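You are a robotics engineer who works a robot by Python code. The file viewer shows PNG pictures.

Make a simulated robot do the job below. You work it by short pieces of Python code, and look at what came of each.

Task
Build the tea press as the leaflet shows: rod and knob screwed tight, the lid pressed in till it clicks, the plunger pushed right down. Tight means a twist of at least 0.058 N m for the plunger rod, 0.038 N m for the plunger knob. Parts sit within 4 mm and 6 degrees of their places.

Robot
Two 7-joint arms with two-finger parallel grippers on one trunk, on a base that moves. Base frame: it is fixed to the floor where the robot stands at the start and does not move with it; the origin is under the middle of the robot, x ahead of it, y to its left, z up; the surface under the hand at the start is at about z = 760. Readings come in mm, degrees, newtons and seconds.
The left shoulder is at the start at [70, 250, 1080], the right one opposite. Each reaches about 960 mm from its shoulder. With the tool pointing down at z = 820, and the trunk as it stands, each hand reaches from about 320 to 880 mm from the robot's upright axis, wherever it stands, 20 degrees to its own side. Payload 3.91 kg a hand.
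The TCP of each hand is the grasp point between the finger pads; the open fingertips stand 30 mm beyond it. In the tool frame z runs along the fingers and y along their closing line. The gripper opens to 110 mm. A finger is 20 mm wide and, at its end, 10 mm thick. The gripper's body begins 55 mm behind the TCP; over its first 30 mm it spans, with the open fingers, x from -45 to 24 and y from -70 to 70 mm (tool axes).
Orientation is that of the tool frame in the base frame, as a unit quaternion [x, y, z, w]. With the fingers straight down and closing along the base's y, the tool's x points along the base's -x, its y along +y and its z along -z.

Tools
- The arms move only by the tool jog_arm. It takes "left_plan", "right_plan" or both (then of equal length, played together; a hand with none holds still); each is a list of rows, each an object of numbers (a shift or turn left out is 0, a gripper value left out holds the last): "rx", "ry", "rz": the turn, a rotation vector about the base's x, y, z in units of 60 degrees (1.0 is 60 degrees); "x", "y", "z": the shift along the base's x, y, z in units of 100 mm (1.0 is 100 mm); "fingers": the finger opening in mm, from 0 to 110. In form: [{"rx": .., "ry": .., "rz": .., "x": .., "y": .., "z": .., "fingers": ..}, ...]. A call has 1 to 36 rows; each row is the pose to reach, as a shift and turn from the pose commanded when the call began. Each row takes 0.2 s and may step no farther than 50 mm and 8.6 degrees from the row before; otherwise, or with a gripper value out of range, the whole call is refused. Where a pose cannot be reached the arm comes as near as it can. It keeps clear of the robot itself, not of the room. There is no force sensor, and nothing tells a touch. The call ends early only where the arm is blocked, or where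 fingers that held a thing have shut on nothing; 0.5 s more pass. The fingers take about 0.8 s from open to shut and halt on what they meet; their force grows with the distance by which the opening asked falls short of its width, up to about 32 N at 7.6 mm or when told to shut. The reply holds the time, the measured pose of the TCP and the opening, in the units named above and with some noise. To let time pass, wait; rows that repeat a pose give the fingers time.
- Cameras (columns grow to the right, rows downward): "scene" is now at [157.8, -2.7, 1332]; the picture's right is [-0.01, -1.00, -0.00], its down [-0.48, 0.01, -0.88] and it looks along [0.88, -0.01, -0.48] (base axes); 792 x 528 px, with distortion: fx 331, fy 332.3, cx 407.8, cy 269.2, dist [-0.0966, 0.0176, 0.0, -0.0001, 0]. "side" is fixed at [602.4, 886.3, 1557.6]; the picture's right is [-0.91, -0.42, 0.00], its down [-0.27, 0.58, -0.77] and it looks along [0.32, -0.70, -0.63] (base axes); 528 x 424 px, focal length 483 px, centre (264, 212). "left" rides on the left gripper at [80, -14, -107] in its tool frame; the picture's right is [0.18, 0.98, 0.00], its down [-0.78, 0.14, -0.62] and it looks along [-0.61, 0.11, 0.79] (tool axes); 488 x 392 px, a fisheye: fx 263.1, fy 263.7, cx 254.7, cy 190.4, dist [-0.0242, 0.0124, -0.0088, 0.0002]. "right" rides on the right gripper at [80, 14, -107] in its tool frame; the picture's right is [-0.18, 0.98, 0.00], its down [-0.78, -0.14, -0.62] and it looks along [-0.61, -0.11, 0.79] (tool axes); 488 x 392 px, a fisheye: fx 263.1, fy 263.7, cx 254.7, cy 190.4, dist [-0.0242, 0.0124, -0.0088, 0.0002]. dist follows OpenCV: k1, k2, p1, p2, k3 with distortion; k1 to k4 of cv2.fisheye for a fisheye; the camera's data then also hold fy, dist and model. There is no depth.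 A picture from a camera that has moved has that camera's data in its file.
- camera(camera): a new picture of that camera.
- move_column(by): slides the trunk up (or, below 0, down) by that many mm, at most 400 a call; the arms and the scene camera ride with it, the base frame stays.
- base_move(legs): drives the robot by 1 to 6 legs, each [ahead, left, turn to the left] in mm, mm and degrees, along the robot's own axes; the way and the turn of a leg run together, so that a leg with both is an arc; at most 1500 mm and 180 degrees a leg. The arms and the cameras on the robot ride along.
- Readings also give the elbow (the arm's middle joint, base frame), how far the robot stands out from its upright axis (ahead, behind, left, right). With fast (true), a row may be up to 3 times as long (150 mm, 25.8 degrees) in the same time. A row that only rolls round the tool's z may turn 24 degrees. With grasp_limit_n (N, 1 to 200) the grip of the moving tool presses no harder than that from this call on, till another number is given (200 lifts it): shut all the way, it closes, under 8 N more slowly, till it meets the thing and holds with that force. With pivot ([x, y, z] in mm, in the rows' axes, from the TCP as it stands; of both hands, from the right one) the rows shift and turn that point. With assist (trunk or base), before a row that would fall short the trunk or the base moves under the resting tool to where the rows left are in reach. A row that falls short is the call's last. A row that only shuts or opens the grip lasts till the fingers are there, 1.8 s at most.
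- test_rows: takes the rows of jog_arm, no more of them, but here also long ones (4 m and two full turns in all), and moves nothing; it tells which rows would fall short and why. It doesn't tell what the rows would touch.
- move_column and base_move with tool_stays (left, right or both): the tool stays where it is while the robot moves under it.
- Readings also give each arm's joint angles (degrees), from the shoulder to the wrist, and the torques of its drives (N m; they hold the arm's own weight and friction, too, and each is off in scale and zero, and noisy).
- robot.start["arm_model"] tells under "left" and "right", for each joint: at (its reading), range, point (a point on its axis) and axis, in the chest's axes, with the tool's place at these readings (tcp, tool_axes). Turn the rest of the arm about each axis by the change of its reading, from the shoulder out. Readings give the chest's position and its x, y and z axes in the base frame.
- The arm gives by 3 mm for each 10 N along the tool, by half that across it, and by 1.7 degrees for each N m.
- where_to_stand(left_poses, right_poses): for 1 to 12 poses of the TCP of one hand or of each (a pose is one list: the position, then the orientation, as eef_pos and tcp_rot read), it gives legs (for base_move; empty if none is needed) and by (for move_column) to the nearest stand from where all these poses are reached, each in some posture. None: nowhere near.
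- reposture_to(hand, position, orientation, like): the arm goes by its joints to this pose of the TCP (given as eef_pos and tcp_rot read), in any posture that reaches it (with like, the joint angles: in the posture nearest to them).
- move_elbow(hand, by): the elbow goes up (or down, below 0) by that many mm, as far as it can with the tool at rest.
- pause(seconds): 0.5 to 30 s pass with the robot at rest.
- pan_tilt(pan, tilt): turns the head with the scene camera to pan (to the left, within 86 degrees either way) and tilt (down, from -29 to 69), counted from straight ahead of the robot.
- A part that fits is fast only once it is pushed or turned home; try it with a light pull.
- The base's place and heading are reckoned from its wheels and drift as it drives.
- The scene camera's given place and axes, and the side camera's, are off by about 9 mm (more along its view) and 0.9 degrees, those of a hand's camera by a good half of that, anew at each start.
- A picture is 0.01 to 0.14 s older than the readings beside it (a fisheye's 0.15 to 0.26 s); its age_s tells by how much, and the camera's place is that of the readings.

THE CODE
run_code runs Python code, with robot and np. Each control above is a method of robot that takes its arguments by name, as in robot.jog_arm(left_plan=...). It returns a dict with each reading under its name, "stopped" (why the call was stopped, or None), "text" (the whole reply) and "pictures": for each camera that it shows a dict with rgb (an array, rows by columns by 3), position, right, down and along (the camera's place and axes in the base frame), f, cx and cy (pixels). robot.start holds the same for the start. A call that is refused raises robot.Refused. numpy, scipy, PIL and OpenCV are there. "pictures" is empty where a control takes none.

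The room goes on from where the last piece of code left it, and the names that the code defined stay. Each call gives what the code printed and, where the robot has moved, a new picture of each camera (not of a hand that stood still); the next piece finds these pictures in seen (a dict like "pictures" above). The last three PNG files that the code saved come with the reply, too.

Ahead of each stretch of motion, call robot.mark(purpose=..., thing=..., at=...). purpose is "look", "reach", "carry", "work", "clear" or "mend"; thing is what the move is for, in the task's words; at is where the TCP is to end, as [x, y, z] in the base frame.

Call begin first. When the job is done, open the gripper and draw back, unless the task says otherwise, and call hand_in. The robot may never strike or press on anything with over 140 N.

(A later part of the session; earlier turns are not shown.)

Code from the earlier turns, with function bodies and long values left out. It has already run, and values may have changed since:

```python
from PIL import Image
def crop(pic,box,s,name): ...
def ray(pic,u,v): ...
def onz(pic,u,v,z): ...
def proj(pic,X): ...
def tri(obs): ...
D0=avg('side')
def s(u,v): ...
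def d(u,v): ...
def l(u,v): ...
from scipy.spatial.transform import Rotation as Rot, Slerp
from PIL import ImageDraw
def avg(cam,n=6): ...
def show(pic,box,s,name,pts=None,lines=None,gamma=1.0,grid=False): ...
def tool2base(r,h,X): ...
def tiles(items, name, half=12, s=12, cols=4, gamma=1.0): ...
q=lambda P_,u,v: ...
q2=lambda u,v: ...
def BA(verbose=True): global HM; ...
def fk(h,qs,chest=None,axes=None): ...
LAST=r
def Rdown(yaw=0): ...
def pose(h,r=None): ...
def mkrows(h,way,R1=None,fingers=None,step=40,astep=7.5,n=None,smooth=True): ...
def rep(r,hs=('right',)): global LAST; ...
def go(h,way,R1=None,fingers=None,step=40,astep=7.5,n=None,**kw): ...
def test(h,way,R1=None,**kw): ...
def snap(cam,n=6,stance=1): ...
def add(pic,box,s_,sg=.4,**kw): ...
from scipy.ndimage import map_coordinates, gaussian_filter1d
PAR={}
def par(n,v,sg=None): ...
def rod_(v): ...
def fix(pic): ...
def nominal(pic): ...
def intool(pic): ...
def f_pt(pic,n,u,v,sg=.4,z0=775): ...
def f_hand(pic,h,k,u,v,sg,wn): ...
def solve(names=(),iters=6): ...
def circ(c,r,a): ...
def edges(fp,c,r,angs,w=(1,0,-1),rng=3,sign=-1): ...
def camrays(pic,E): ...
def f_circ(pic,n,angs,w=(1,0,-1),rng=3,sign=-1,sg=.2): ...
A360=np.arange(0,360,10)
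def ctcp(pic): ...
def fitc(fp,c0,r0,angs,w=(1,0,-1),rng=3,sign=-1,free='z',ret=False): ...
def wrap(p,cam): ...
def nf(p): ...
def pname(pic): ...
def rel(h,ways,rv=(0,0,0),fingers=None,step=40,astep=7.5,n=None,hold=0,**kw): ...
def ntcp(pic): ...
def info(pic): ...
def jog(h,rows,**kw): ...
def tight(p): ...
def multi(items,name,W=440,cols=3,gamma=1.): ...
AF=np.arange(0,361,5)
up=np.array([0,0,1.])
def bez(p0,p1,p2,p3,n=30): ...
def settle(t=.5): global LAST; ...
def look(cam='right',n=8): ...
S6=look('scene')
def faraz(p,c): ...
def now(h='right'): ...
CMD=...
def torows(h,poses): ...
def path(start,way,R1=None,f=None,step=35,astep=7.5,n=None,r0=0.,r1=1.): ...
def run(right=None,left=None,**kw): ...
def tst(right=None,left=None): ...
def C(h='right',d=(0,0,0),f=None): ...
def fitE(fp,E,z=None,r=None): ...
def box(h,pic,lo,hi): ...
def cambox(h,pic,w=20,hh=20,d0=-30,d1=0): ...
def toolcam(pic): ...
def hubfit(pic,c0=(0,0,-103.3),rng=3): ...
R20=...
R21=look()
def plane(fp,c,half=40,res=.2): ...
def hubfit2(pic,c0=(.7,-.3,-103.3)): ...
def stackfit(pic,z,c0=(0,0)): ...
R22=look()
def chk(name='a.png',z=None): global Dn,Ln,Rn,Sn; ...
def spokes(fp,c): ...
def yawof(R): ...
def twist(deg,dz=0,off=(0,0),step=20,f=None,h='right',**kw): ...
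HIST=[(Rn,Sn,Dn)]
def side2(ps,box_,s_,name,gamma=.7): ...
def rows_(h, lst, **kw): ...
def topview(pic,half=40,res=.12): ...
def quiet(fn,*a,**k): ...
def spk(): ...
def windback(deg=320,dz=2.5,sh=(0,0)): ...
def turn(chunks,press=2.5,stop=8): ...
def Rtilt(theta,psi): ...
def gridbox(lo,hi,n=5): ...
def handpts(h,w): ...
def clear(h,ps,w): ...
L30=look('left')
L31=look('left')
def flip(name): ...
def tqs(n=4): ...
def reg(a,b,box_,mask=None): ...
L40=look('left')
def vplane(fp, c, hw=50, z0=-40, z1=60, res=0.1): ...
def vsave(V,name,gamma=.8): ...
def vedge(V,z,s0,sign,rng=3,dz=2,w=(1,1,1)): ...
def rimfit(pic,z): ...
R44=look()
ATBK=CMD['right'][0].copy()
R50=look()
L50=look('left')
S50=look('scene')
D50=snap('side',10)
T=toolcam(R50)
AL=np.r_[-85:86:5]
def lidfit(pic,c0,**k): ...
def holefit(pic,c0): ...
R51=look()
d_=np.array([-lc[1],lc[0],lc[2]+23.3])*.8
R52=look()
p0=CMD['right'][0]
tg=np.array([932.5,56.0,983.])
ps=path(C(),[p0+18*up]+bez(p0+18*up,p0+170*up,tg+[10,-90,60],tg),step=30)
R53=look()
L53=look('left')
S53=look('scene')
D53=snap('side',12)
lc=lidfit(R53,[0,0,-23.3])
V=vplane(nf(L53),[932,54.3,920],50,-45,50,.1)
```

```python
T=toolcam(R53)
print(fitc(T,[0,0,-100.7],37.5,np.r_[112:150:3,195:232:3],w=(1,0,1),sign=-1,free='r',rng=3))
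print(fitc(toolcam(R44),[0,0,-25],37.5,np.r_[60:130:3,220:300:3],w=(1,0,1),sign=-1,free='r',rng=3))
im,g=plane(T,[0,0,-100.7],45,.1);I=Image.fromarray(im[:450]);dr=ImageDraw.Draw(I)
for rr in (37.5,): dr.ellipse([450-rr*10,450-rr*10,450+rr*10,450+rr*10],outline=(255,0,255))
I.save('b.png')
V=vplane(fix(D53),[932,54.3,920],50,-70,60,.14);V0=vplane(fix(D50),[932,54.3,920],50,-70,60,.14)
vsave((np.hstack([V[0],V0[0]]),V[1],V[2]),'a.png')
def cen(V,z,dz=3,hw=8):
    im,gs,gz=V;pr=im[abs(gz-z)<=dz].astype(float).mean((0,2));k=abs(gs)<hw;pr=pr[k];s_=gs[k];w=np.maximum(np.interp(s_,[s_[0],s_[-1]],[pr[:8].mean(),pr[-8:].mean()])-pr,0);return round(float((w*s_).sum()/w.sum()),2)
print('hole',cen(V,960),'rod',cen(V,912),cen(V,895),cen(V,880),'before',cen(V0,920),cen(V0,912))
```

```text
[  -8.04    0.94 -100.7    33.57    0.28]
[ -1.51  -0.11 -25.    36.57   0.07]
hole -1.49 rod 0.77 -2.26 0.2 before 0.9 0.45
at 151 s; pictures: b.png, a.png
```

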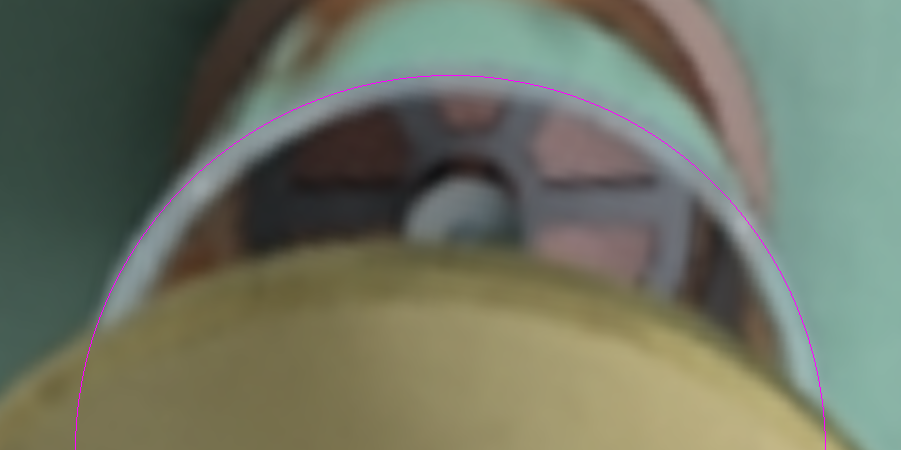

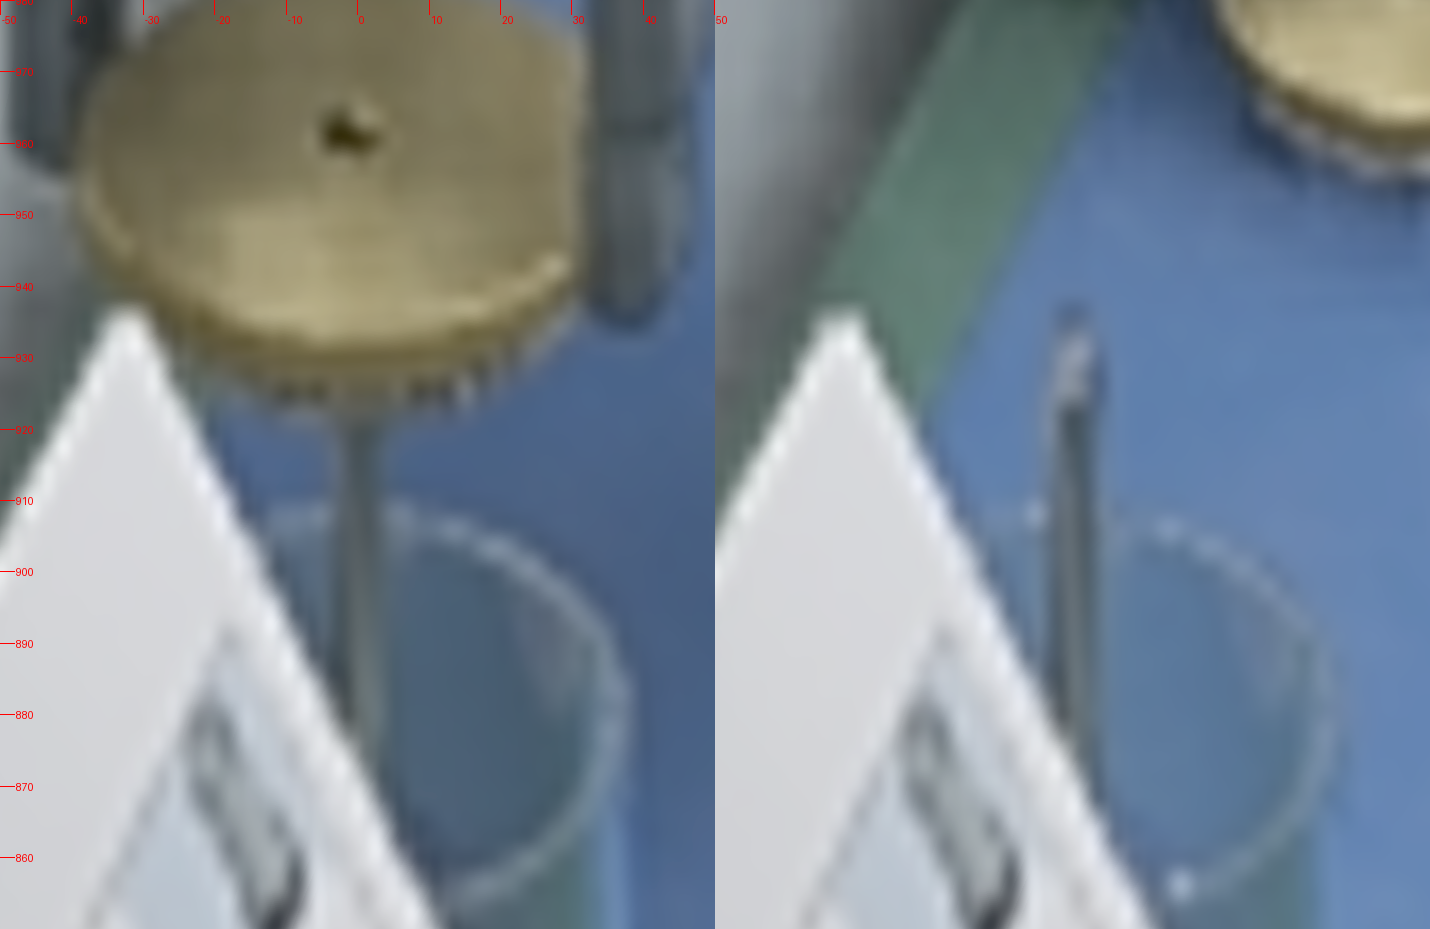

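```python
run([C(d=(-.7,0,z)) for z in (-3,-6,-9,-12,-15)])
assert LAST['right_joint torques'][0]>25.5
run(path(C(),[C(d=(0,0,-41))[0]],step=9));settle()
R54=look();L54=look('left');S54=look('scene');D54=snap('side',12);print(LAST['right_joint torques'])
V=vplane(nf(L54),[932,54.3,900],50,-45,50,.1);vsave(V,'a.png')
print('glass',vedge(V,862,-37.5,1),vedge(V,862,37.5,-1),'rod',vedge(V,922,-4,-1),vedge(V,922,3,1))
show(R54,(150,60,380,240),4,'b.png',gamma=.7)
vsave(vplane(fix(D54),[932,54.3,900],50,-60,50,.14),'c.png')
```

```text
t 152.6 stopped None out [726.0, 290.0, 483.0, 333.0] chest [266.9, 2.4, 1079.0]
right [931.9  55.6 966.1] yaw,ry,rx [89.68  0.32  0.16] w 74.9 q [96.4, 4.4, -87.9, 64.9, -85.0, 95.0, 151.2] elb [732.6, -259.9, 1126.0] tq [27.08, -0.77, 9.03, -0.82, -0.03, 0.03, 0.08]
t 154.1 stopped None out [725.0, 290.0, 483.0, 335.0] chest [266.9, 2.4, 1079.0]
right [929.8  53.3 927.3] yaw,ry,rx [89.68  0.32  0.16] w 74.9 q [93.6, 4.9, -89.5, 66.3, -86.8, 92.1, 151.8] elb [731.9, -263.3, 1105.7] tq [26.88, -1.45, 8.79, -0.89, -0.06, -0.04, 0.13]
ntcp [927.82  54.76 926.18] [89.88  0.36  0.17] minus reading [-1.98  1.26 -1.02]
ntcp [806.37  53.85 890.66] [ -0.05 -65.08  -0.15] minus reading [0.87 0.85 0.46]
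[27.27, -1.4, 9.3, -0.35, 0.01, -0.05, 0.07]
glass -38.3 37.2 rod -1.1 0.2
at 155 s; pictures: scene, right, side, a.png, b.png, c.png
```

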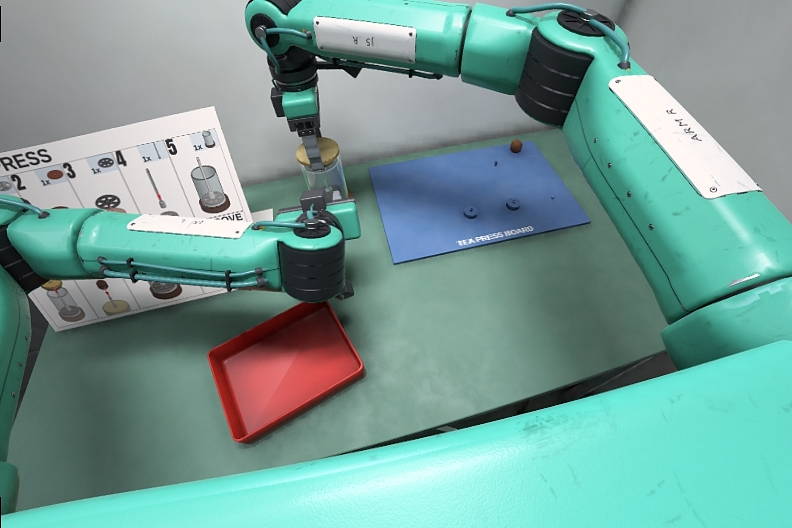

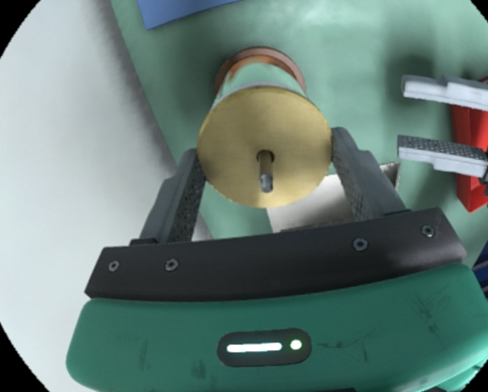

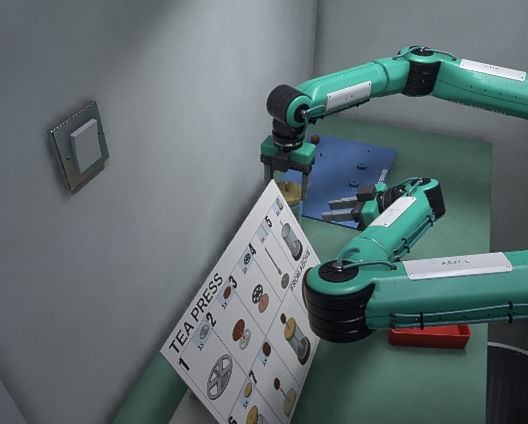

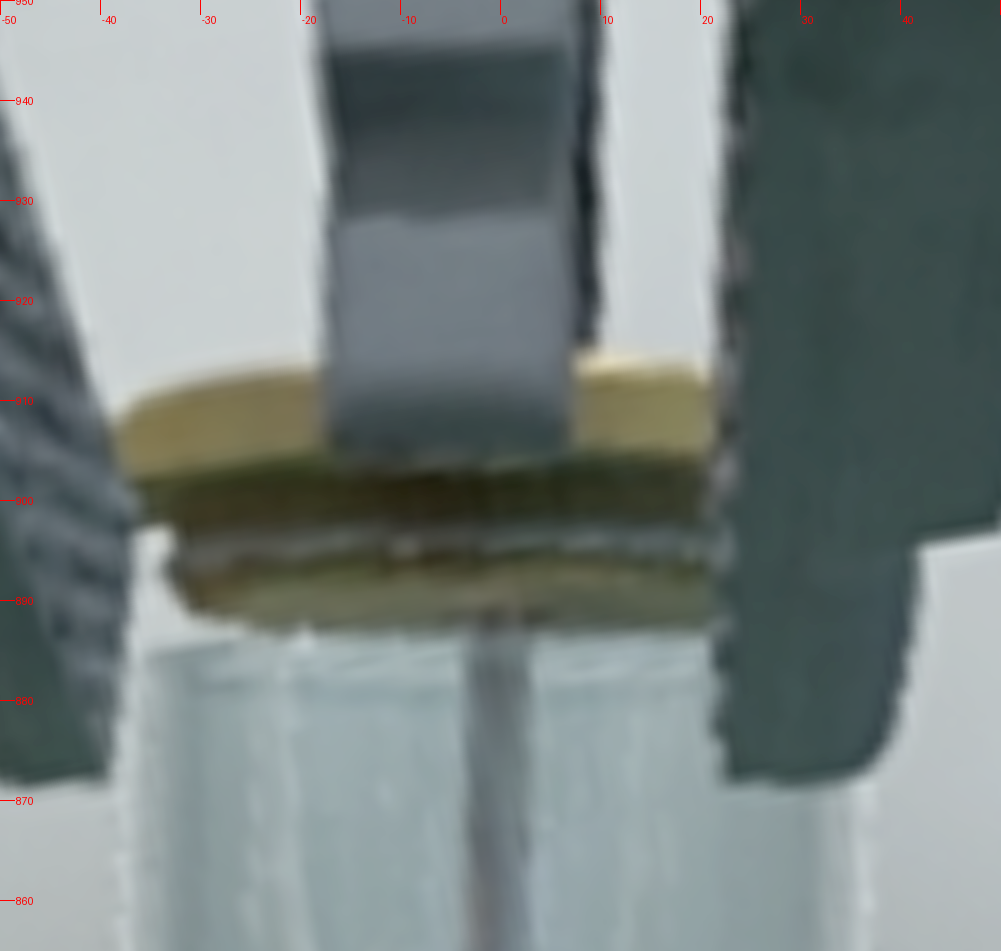

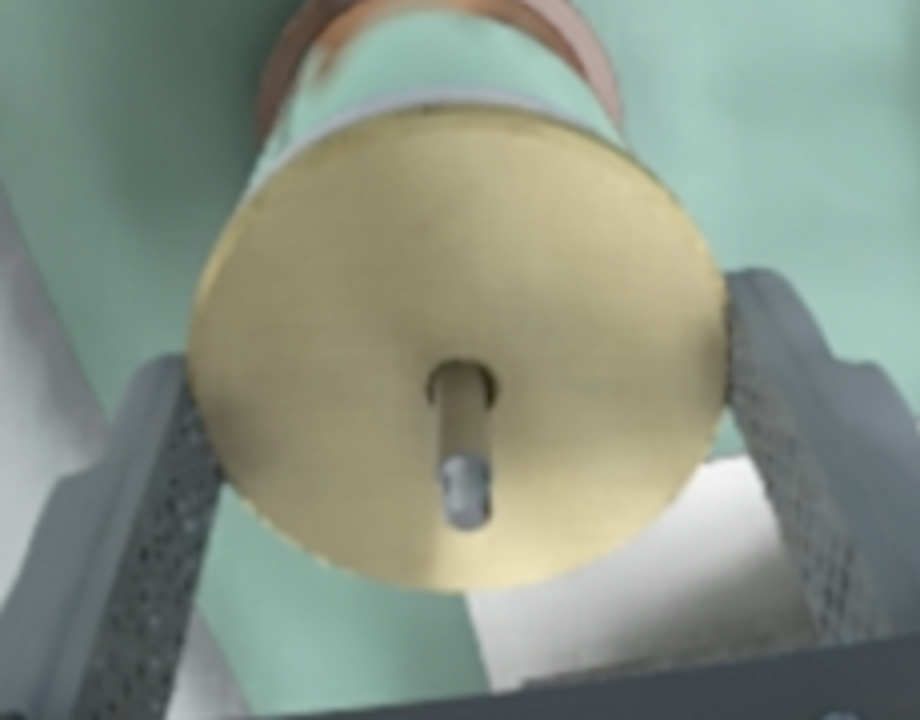

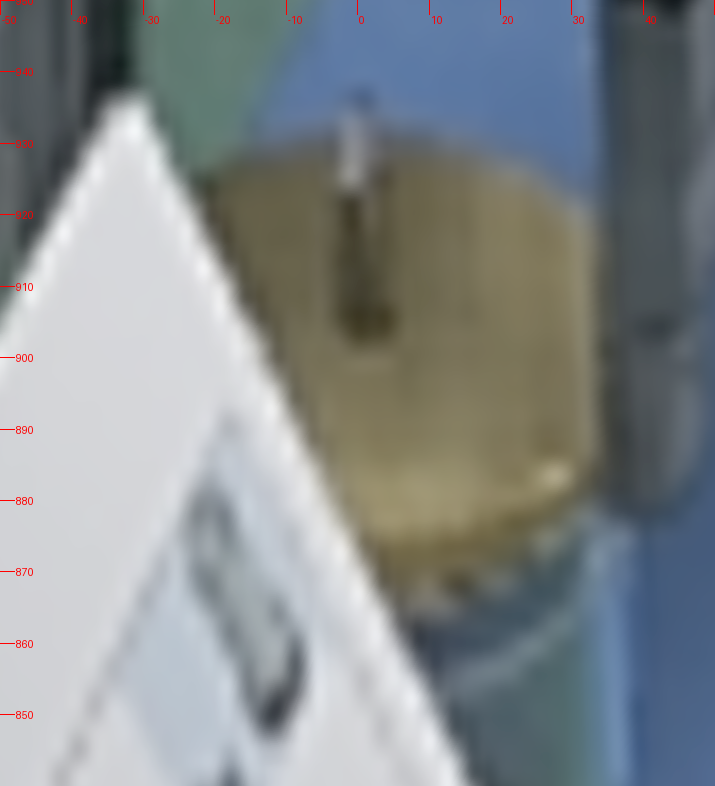

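```python
robot.mark(purpose='work',thing='lid, pressed in till it clicks',at=[932,56,912])
quiet(run,[C(d=(.4,0,z)) for z in (-2,-4,-6,-8)]);print(CMD['right'][0],LAST['right_eef_pos'],LAST['right_joint torques'])
for k in range(5):
    quiet(run,[C(d=(0,0,-1.5)),C(d=(0,0,-3))]);tq=LAST['right_joint torques'];print(CMD['right'][0],LAST['right_eef_pos'],tq,LAST['right_gripper_width'])
    if tq[0]<27.2-9: break
settle()
R55=look();L55=look('left');print(LAST['right_joint torques'],holefit(R55,[0,0,-23.3]),lidfit(R55,[0,0,-23.3]))
V=vplane(nf(L55),[932,54.3,900],50,-45,50,.1);vsave(V,'a.png')
show(R55,(150,60,380,240),4,'b.png',gamma=.7)
```

```text
[932.2  56.  919. ] [929.2, 55.0, 920.3] [26.9, -1.41, 8.71, -0.49, 0.07, 0.1, 0.11]
[932.2  56.  916. ] [929.7, 55.3, 915.2] [26.16, -1.45, 8.19, -0.22, 0.08, 0.21, 0.01] 75.0
[932.2  56.  913. ] [929.8, 55.2, 914.8] [24.16, -0.97, 7.21, -0.04, -0.09, -0.02, 0.07] 75.0
[932.2  56.  910. ] [930.5, 54.3, 913.5] [22.66, -2.61, 5.64, -0.61, 0.03, -0.17, 0.19] 74.9
[932.2  56.  907. ] [930.3, 54.9, 912.9] [21.06, -0.86, 4.33, -1.14, -0.41, -0.52, 0.1] 74.9
[932.2  56.  904. ] [930.1, 54.8, 912.9] [16.54, -1.53, 2.41, -0.48, -0.05, 0.02, 0.05] 74.9
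ntcp [929.45  54.92 912.86] [89.78  0.06  0.32] minus reading [-0.65  0.12 -0.04]
ntcp [804.    52.7  889.11] [ -0.22 -65.06  -0.34] minus reading [-0.1  -1.3   0.31]
[17.42, -1.34, 2.55, -0.44, -0.02, -0.07, 0.12] [  0.13  -0.49 -23.3    5.2    0.11] [ -4.44  -0.33 -19.81  38.65   0.19]
at 160 s; pictures: scene, right, side, a.png, b.png
```

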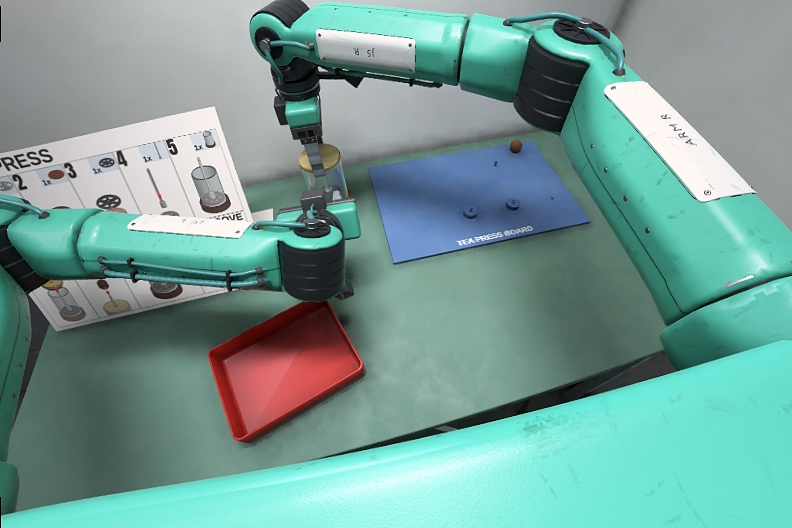

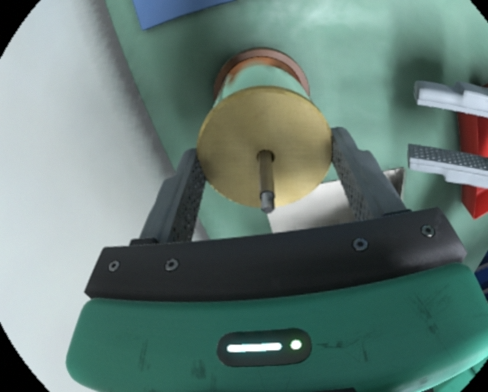

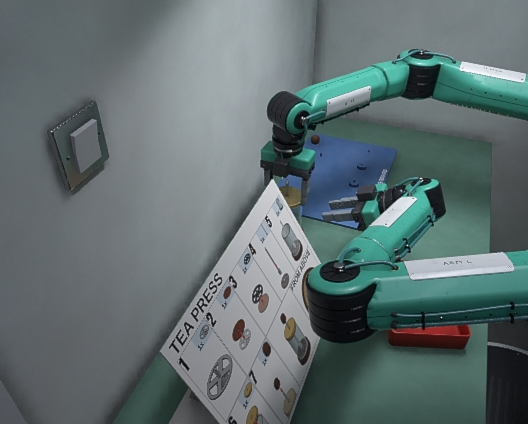

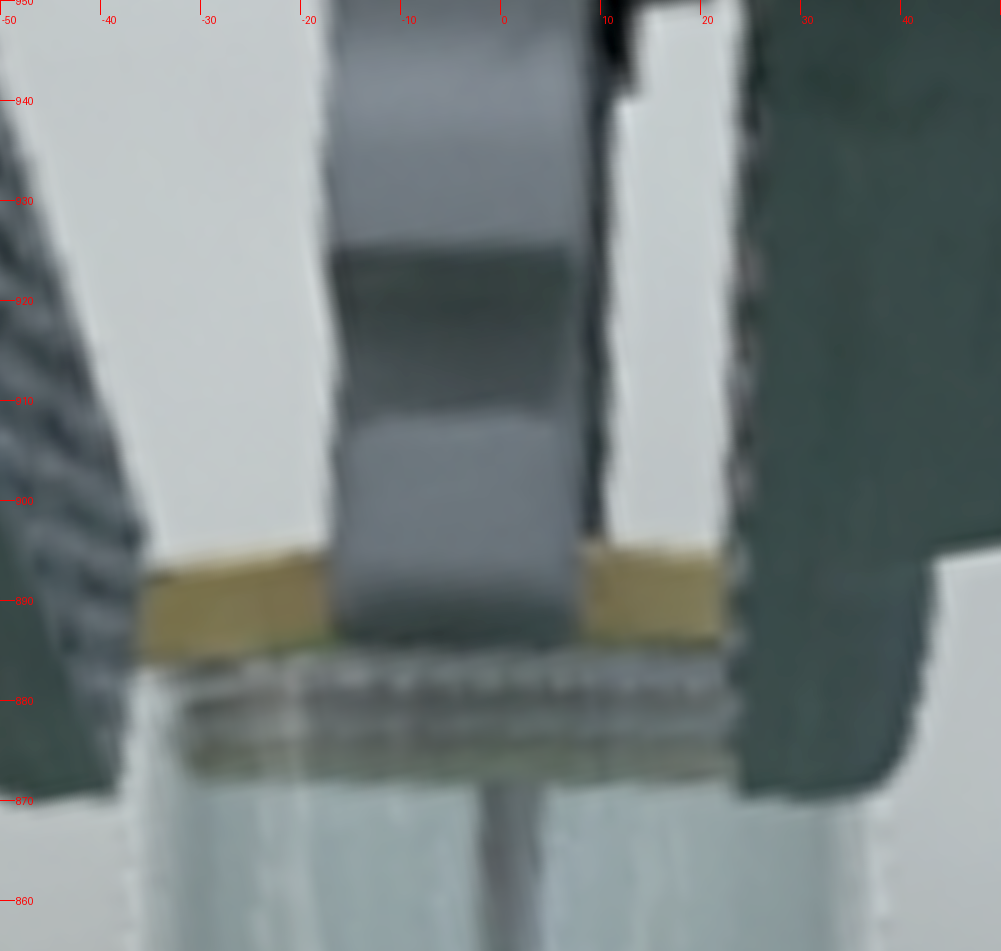

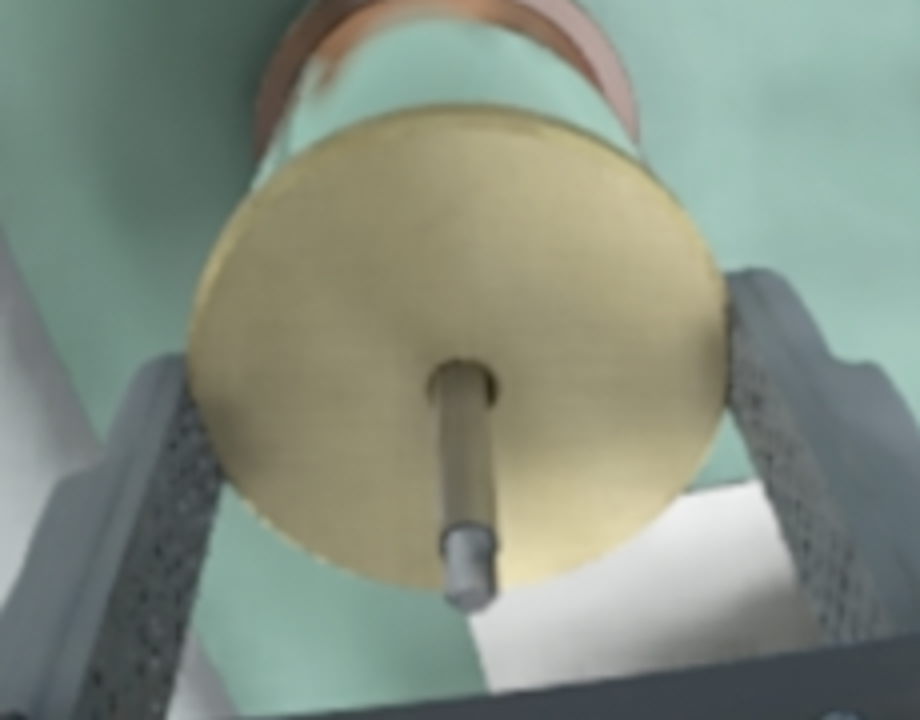

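```python
quiet(run,[C(d=(0,0,-2)),C(d=(0,0,-4))]);settle();print(CMD['right'][0],LAST['right_eef_pos'],LAST['right_joint torques'])
R56=look();L56=look('left')
print('beaker base shift in right cam',reg(R55,R56,(225,44,300,66)),'lid',reg(R55,R56,(215,180,255,210)))
quiet(run,[C(d=(0,0,z)) for z in (5,10,13,15,17)]);settle();print(CMD['right'][0],LAST['right_eef_pos'],LAST['right_joint torques'])
R57=look();L57=look('left')
print('beaker base shift in right cam',reg(R56,R57,(225,44,300,66)),'lid',reg(R56,R57,(215,180,255,210)))
print('left cam: base',reg(L56,L57,(225,14,310,48)),'lid',reg(L56,L57,(225,140,280,165)))
side2([L56,L57],(205,5,320,200),5,'a.png');flip('a.png')
```

```text
[932.2  56.  900. ] [930.1, 54.8, 912.8] [13.42, -1.65, 0.24, -0.86, -0.37, -0.33, 0.09]
ntcp [929.55  54.93 912.82] [89.82  0.13  0.37] minus reading [-0.55  0.13  0.02]
ntcp [803.48  52.58 889.38] [ -0.24 -65.09  -0.36] minus reading [ 0.68  0.68 -0.32]
beaker base shift in right cam [-0.   -0.04  1.06] lid [0.01 0.02 1.11]
[932.2  56.  917. ] [931.6, 55.8, 915.5] [29.5, -0.83, 10.71, -0.41, -0.03, 0.01, 0.04]
ntcp [929.04  54.68 915.22] [89.77  0.44  0.14] minus reading [-2.56 -1.12 -0.28]
ntcp [804.5   54.22 890.53] [ -0.09 -65.02  -0.21] minus reading [-1.5   1.12  0.83]
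beaker base shift in right cam [0.   0.03 1.8 ] lid [ 0.01 -0.    1.26]
left cam: base [-0.06 -0.   11.7 ] lid [-0.98  3.32  6.71]
at 163 s; pictures: scene, side, a.png
```

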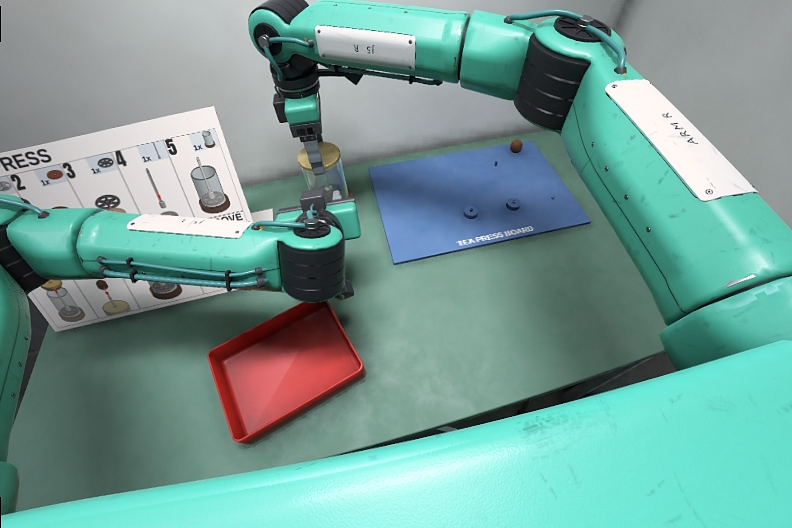

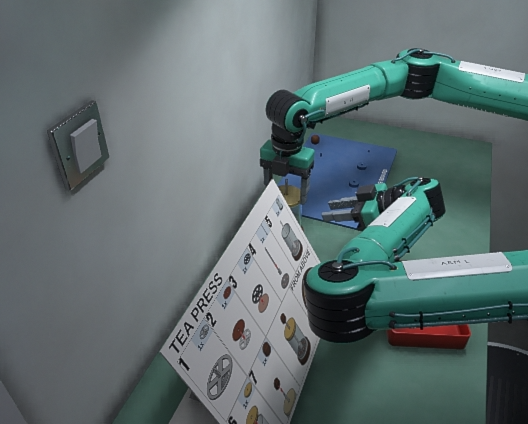

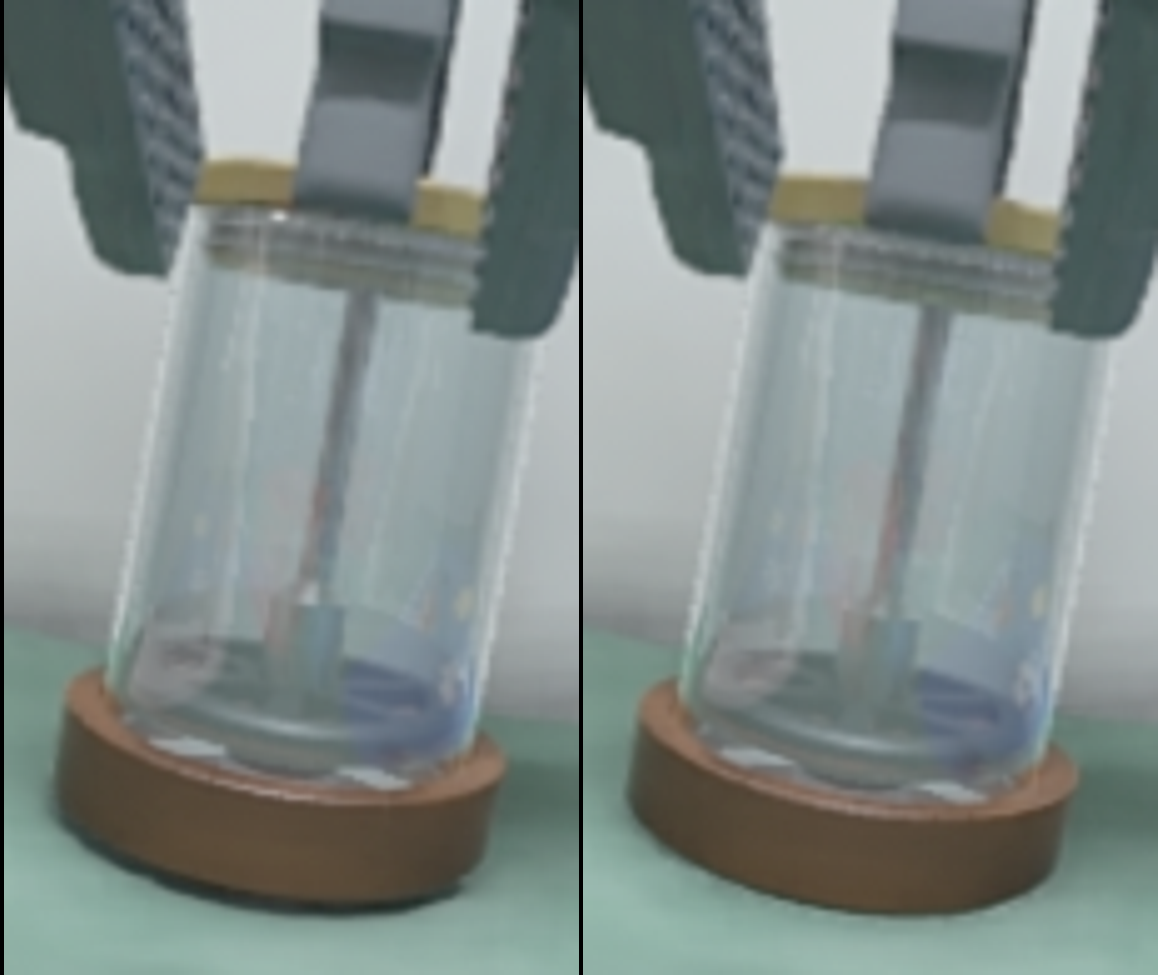

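```python
robot.mark(purpose='clear',thing='lid',at=[932,56,985])
run([C(d=(0,0,-2)),C(d=(0,0,-4.5)),C(d=(0,0,-4.5)),C(d=(0,0,-4.5),f=90)])
Rw=HIST[-1][0];print('floor line',[onz(nf(Rw),u,v,0) for u,v in ((22,318),(36,284))],'table edge',[onz(nf(Rw),u,v,760) for u,v in ((172,0),(100,92),(32,262))])
par('knobC',[1020,-394,778,12.3],[50]*4)
for k in range(2):
    for p in (R20,R21,R22,S6,S53,D0): f_circ(p,'knobC',faraz(p,PAR['knobC'])+np.r_[70:111:8,250:291:8],w=(1,0,-1),rng=3)
    for p in (R20,R21,R22): f_circ(p,'lidC',faraz(p,PAR['lidC'])+np.r_[-80:81:6],w=(1,0,-.6),rng=3)
    solve(['knobC','lidC'] if k else [],3)
kc=PAR['knobC']
Vs=[vplane(nf(p),[kc[0],kc[1],778],25,-25,25,.1) for p in (L30,L31,L50)]
vsave((np.hstack([v[0] for v in Vs]),Vs[0][1],Vs[0][2]),'a.png')
show(Rw,(0,0,200,392),3,'b.png',gamma=.6)
```

```text
t 163.7 stopped None out [729.0, 290.0, 483.0, 333.0] chest [267.6, 2.6, 1079.5]
right [931.   55.4 911.5] yaw,ry,rx [89.68  0.49  0.  ] w 89.8 q [92.5, 4.8, -90.1, 66.1, -87.6, 91.0, 151.7] elb [732.9, -259.7, 1098.3] tq [26.39, -1.83, 8.82, -0.71, -0.01, 0.09, 0.04]
floor line [array([ 751.68, 6540.16,    0.  ]), array([ 887.81, 3249.39,    0.  ])] table edge [array([1074.66, -126.63,  760.  ]), array([1066.97,   -3.02,  760.  ]), array([1021.91,  521.01,  760.  ])]
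bad []
knobC [1018.74 -393.35  781.59   13.85] +- [0.66 0.59 0.95 0.07]
lidC [ 984.48 -253.43  784.54   38.71] +- [0.51 0.31 0.8  0.13]
bad []
at 164 s; pictures: scene, right, side, a.png, b.png
```

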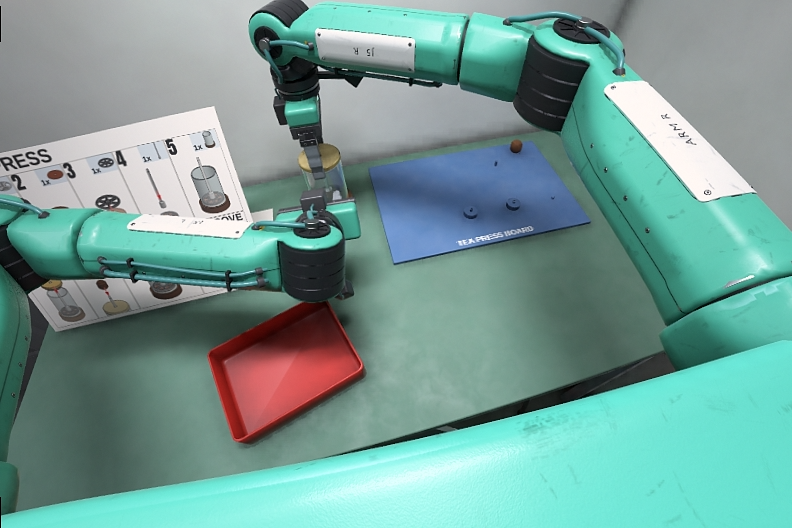

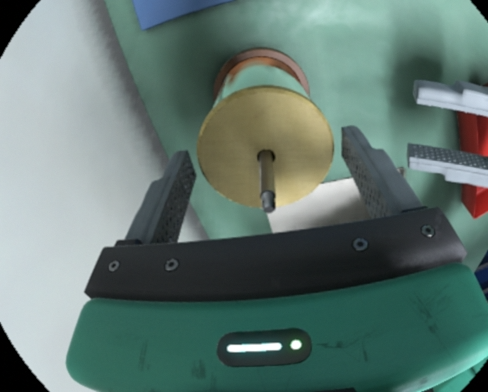

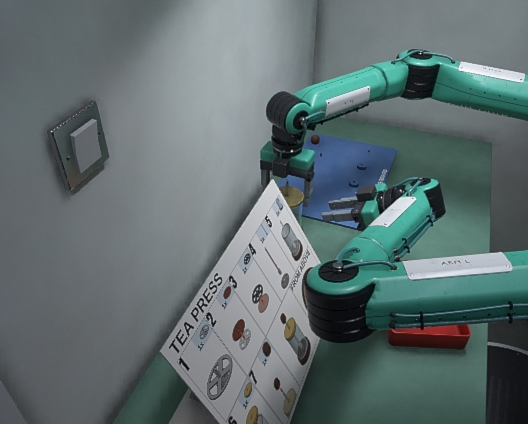

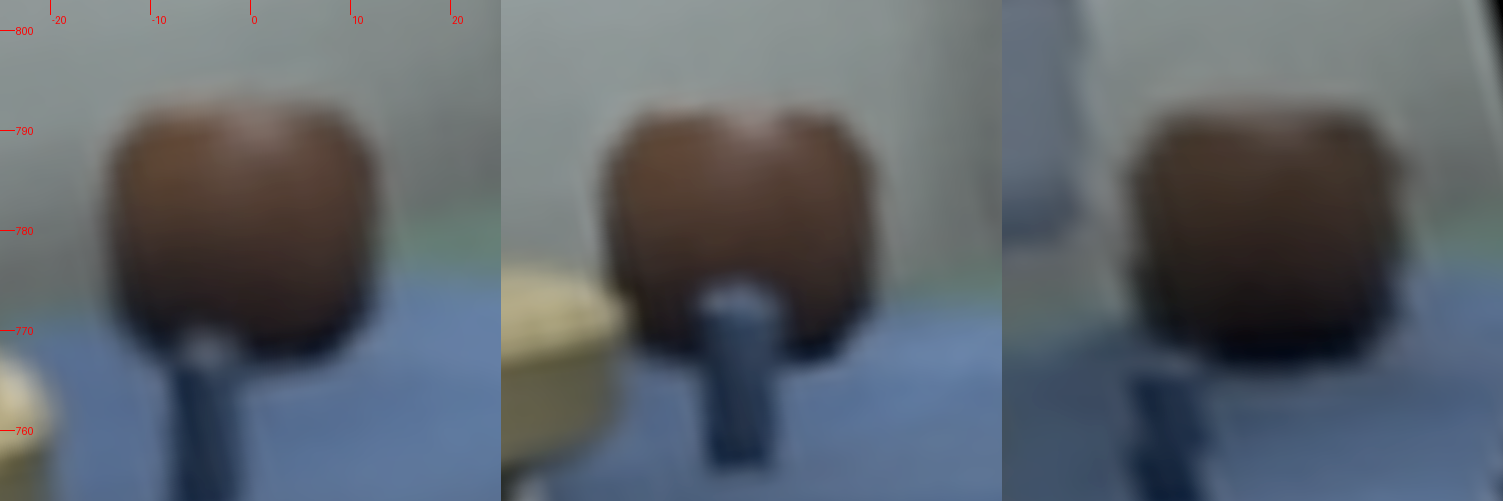

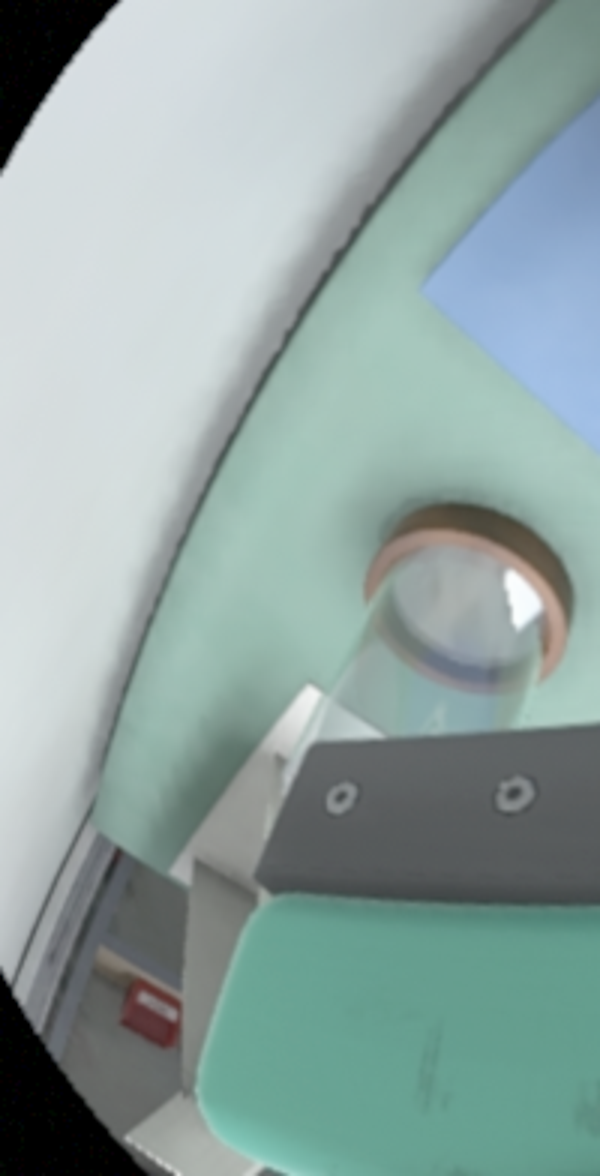

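```python
print('table edge near knob',[onz(fix(R20),u,v,760) for u,v in ((120,216),(200,199))])
p0,R0_=CMD['right'];tg=np.array([1019.,-393.,832.])
way=[p0+58*up]+bez(p0+58*up,p0+[0,-10,115],[930,-330,1000],tg+25*up)+[tg]
def mk(n):
    ps=path(C(),way,n=n);lst=[];k0=[i for i,q_ in enumerate(ps) if q_[0][2]>945][0]
    for i,(p,R,f) in enumerate(ps):
        a=270*np.clip((i-k0)/(n-3-k0),0,1);lst.append((*(p-p0),a,46 if p[1]<0 else None))
    return lst
lst=mk(20);print(np.array([[*(p0+l_[:3]),l_[3]] for l_ in lst]))
X=[(p0+np.array(l_[:3]),Rot.from_euler('z',l_[3],degrees=True)*R0_,None) for l_ in lst]
clear('right',X[3:],60)
robot.mark(purpose='reach',thing='plunger knob',at=[1019,-393,800])
try: rows_('right',lst)
except robot.Refused as e: print(e)
```

```text
table edge near knob [array([1087.72, -537.07,  760.  ]), array([1078.24, -415.8 ,  760.  ])]
[[ 932.2    56.    928.21    0.  ]
 [ 932.2    56.    959.62    0.  ]
 [ 932.23   42.48  985.08   16.88]
 [ 932.67   12.51  994.04   33.75]
 [ 933.56  -18.68  997.52   50.62]
 [ 934.9   -50.05  998.12   67.5 ]
 [ 936.69  -81.37  996.81   84.38]
 [ 938.95 -112.56  993.89  101.25]
 [ 941.74 -143.54  989.53  118.12]
 [ 945.11 -174.24  983.8   135.  ]
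 [ 949.12 -204.57  976.71  151.88]
 [ 953.94 -234.37  968.05  168.75]
 [ 959.57 -263.56  957.92  185.62]
 [ 966.36 -291.71  945.8   202.5 ]
 [ 974.31 -318.66  931.78  219.38]
 [ 983.92 -343.5   915.18  236.25]
 [ 995.2  -365.65  896.05  253.12]
 [1008.52 -383.53  873.99  270.  ]
 [1019.   -393.    847.71  270.  ]
 [1019.   -393.    832.    270.  ]]
clearance beaker, leaflet, board, wall [79.04 99.59 36.7  17.87]
row 3 steps farther than a row can; nothing moved
at 164 s; pictures: scene, side
```

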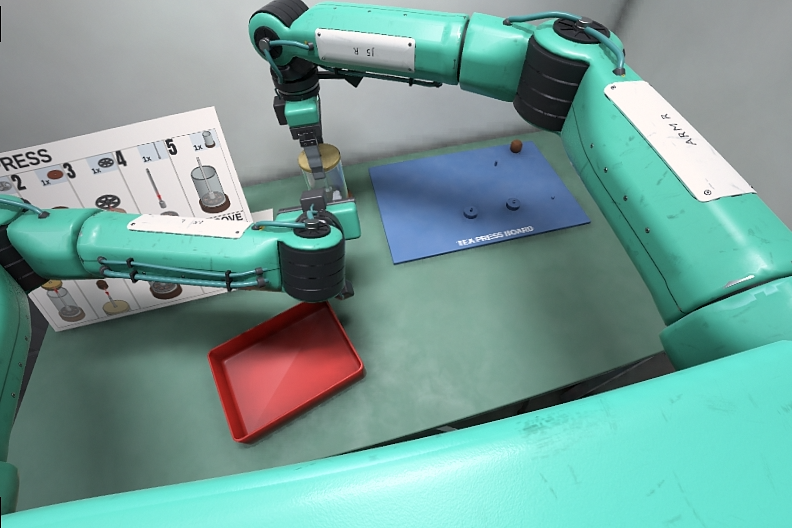

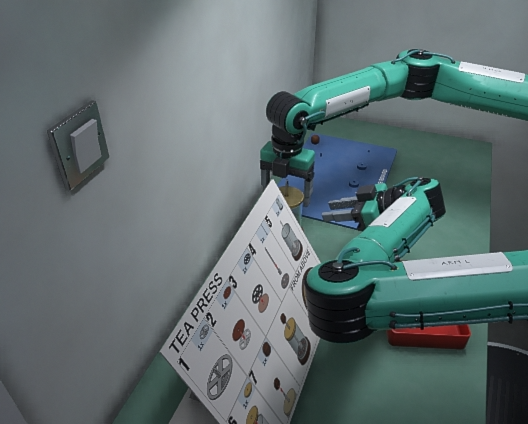

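```python
def tedge(pic,y):
    xs=np.arange(1060,1115,.25);q_=proj(fix(pic),np.stack([xs,np.full_like(xs,y),np.full_like(xs,760.3)],1))
    im=pic['rgb'].astype(float);g=(im[...,1]-im[...,0])/(im.sum(2)+1);v=map_coordinates(g,[q_[:,1],q_[:,0]],order=1)
    return xs[np.argmin(gaussian_filter1d(v,4,order=1))]
print([(y,tedge(R20,y)) for y in (-220,-420,-450,-500)],[(y,tedge(R50,y)) for y in (-250,-300,-350)])
def mk(n=36):
    ps=path(C(),way,n=n);lst=[]
    for i,(p,R,f) in enumerate(ps):
        a=270*np.clip((i-2)/32,0,1);lst.append((*(p-p0),a,46 if p[1]<0 else None))
    return lst
lst=mk();X=[(p0+np.array(l_[:3]),Rot.from_euler('z',l_[3],degrees=True)*R0_,None) for l_ in lst]
print([x[0] for x in X[:5]]);clear('right',X[5:],60);clear('right',X[5:-3],60)
print(robot.test_rows(right_plan=[dict(x=w[0]/100,y=w[1]/100,z=w[2]/100,rz=w[3]/60) for w in lst])['text'])
```

```text
[(-220, np.float64(1073.75)), (-420, np.float64(1087.25)), (-450, np.float64(1088.5)), (-500, np.float64(1093.0))] [(-250, np.float64(1072.5)), (-300, np.float64(1076.0)), (-350, np.float64(1079.5))]
[array([932.2 ,  56.  , 921.03]), array([932.2 ,  56.  , 938.08]), array([932.2 ,  56.  , 955.13]), array([932.2 ,  55.36, 972.06]), array([932.22,  44.01, 984.13])]
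clearance beaker, leaflet, board, wall [75.45 90.48 36.7  11.77]
clearance beaker, leaflet, board, wall [75.45 90.48 75.38 14.47]
every row is in reach
at 164 s; pictures: scene, side
```

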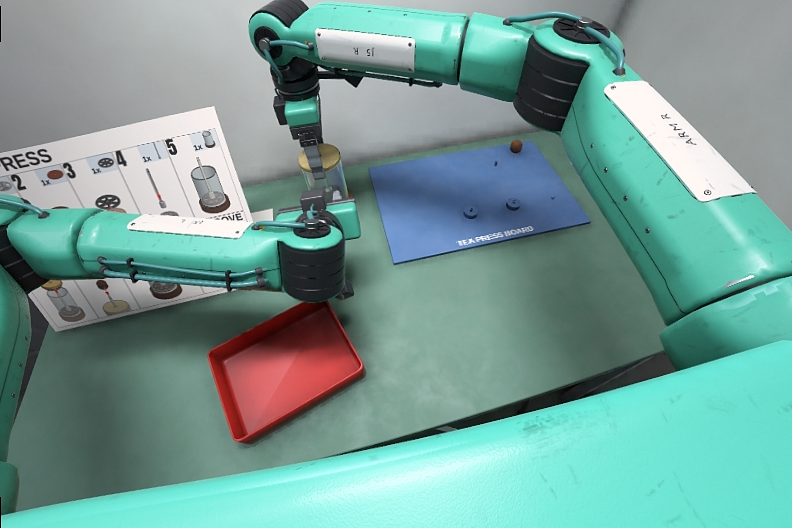

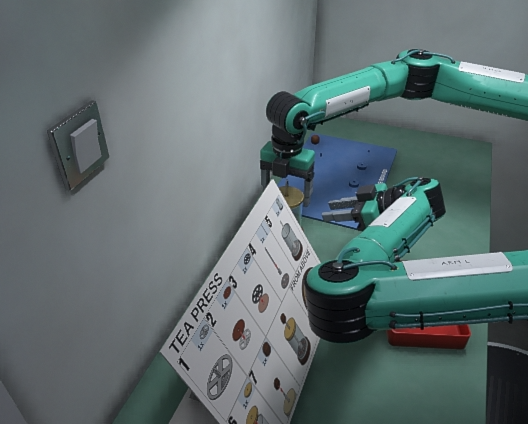

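```python
rows_('right',lst);settle()
R60=look();L60=look('left');S60=look('scene');D60=snap('side',10)
def knobfit(pic,c0,rng=4): return fitc(toolcam(pic),c0,13.85,A360,w=(1,0,-1),rng=rng,free='r')
z_=779-ntcp(R60)[0][2];kf=knobfit(R60,[0,0,z_]);print(kf)
multi([(toolcam(R60),[0,0,z_],40,[circ(kf,kf[3],AF),circ(kf[:3]+12*up,9.5,AF)]),(nf(S60),[932,55,900],60,[]),(fix(D60),[932,55,900],60,[])],'a.png',W=520,gamma=.7)
V=vplane(nf(L60),[932,54.3,900],50,-45,50,.1);vsave(V,'b.png')
```

```text
t 172.0 stopped None out [803.0, 290.0, 482.0, 557.0] chest [266.6, -0.2, 1077.8]
right [1018.7 -391.8  830.5] yaw,ry,rx [-0.23  0.11  0.46] w 45.6 q [84.2, 39.1, -87.4, 56.3, -92.8, 86.3, -162.4] elb [657.2, -484.6, 1044.5] tq [26.61, 0.39, 7.72, -0.3, -0.03, 0.03, 0.19]
ntcp [1017.74 -390.5   830.77] [-0.22  0.04  0.45] minus reading [-0.96  1.4   0.27]
ntcp [806.18  52.87 889.43] [  0.12 -65.01   0.06] minus reading [ 1.18  1.37 -0.17]
[  1.07  -3.7  -51.77  15.3    0.6 ]
at 172 s; pictures: scene, right, side, a.png, b.png
```

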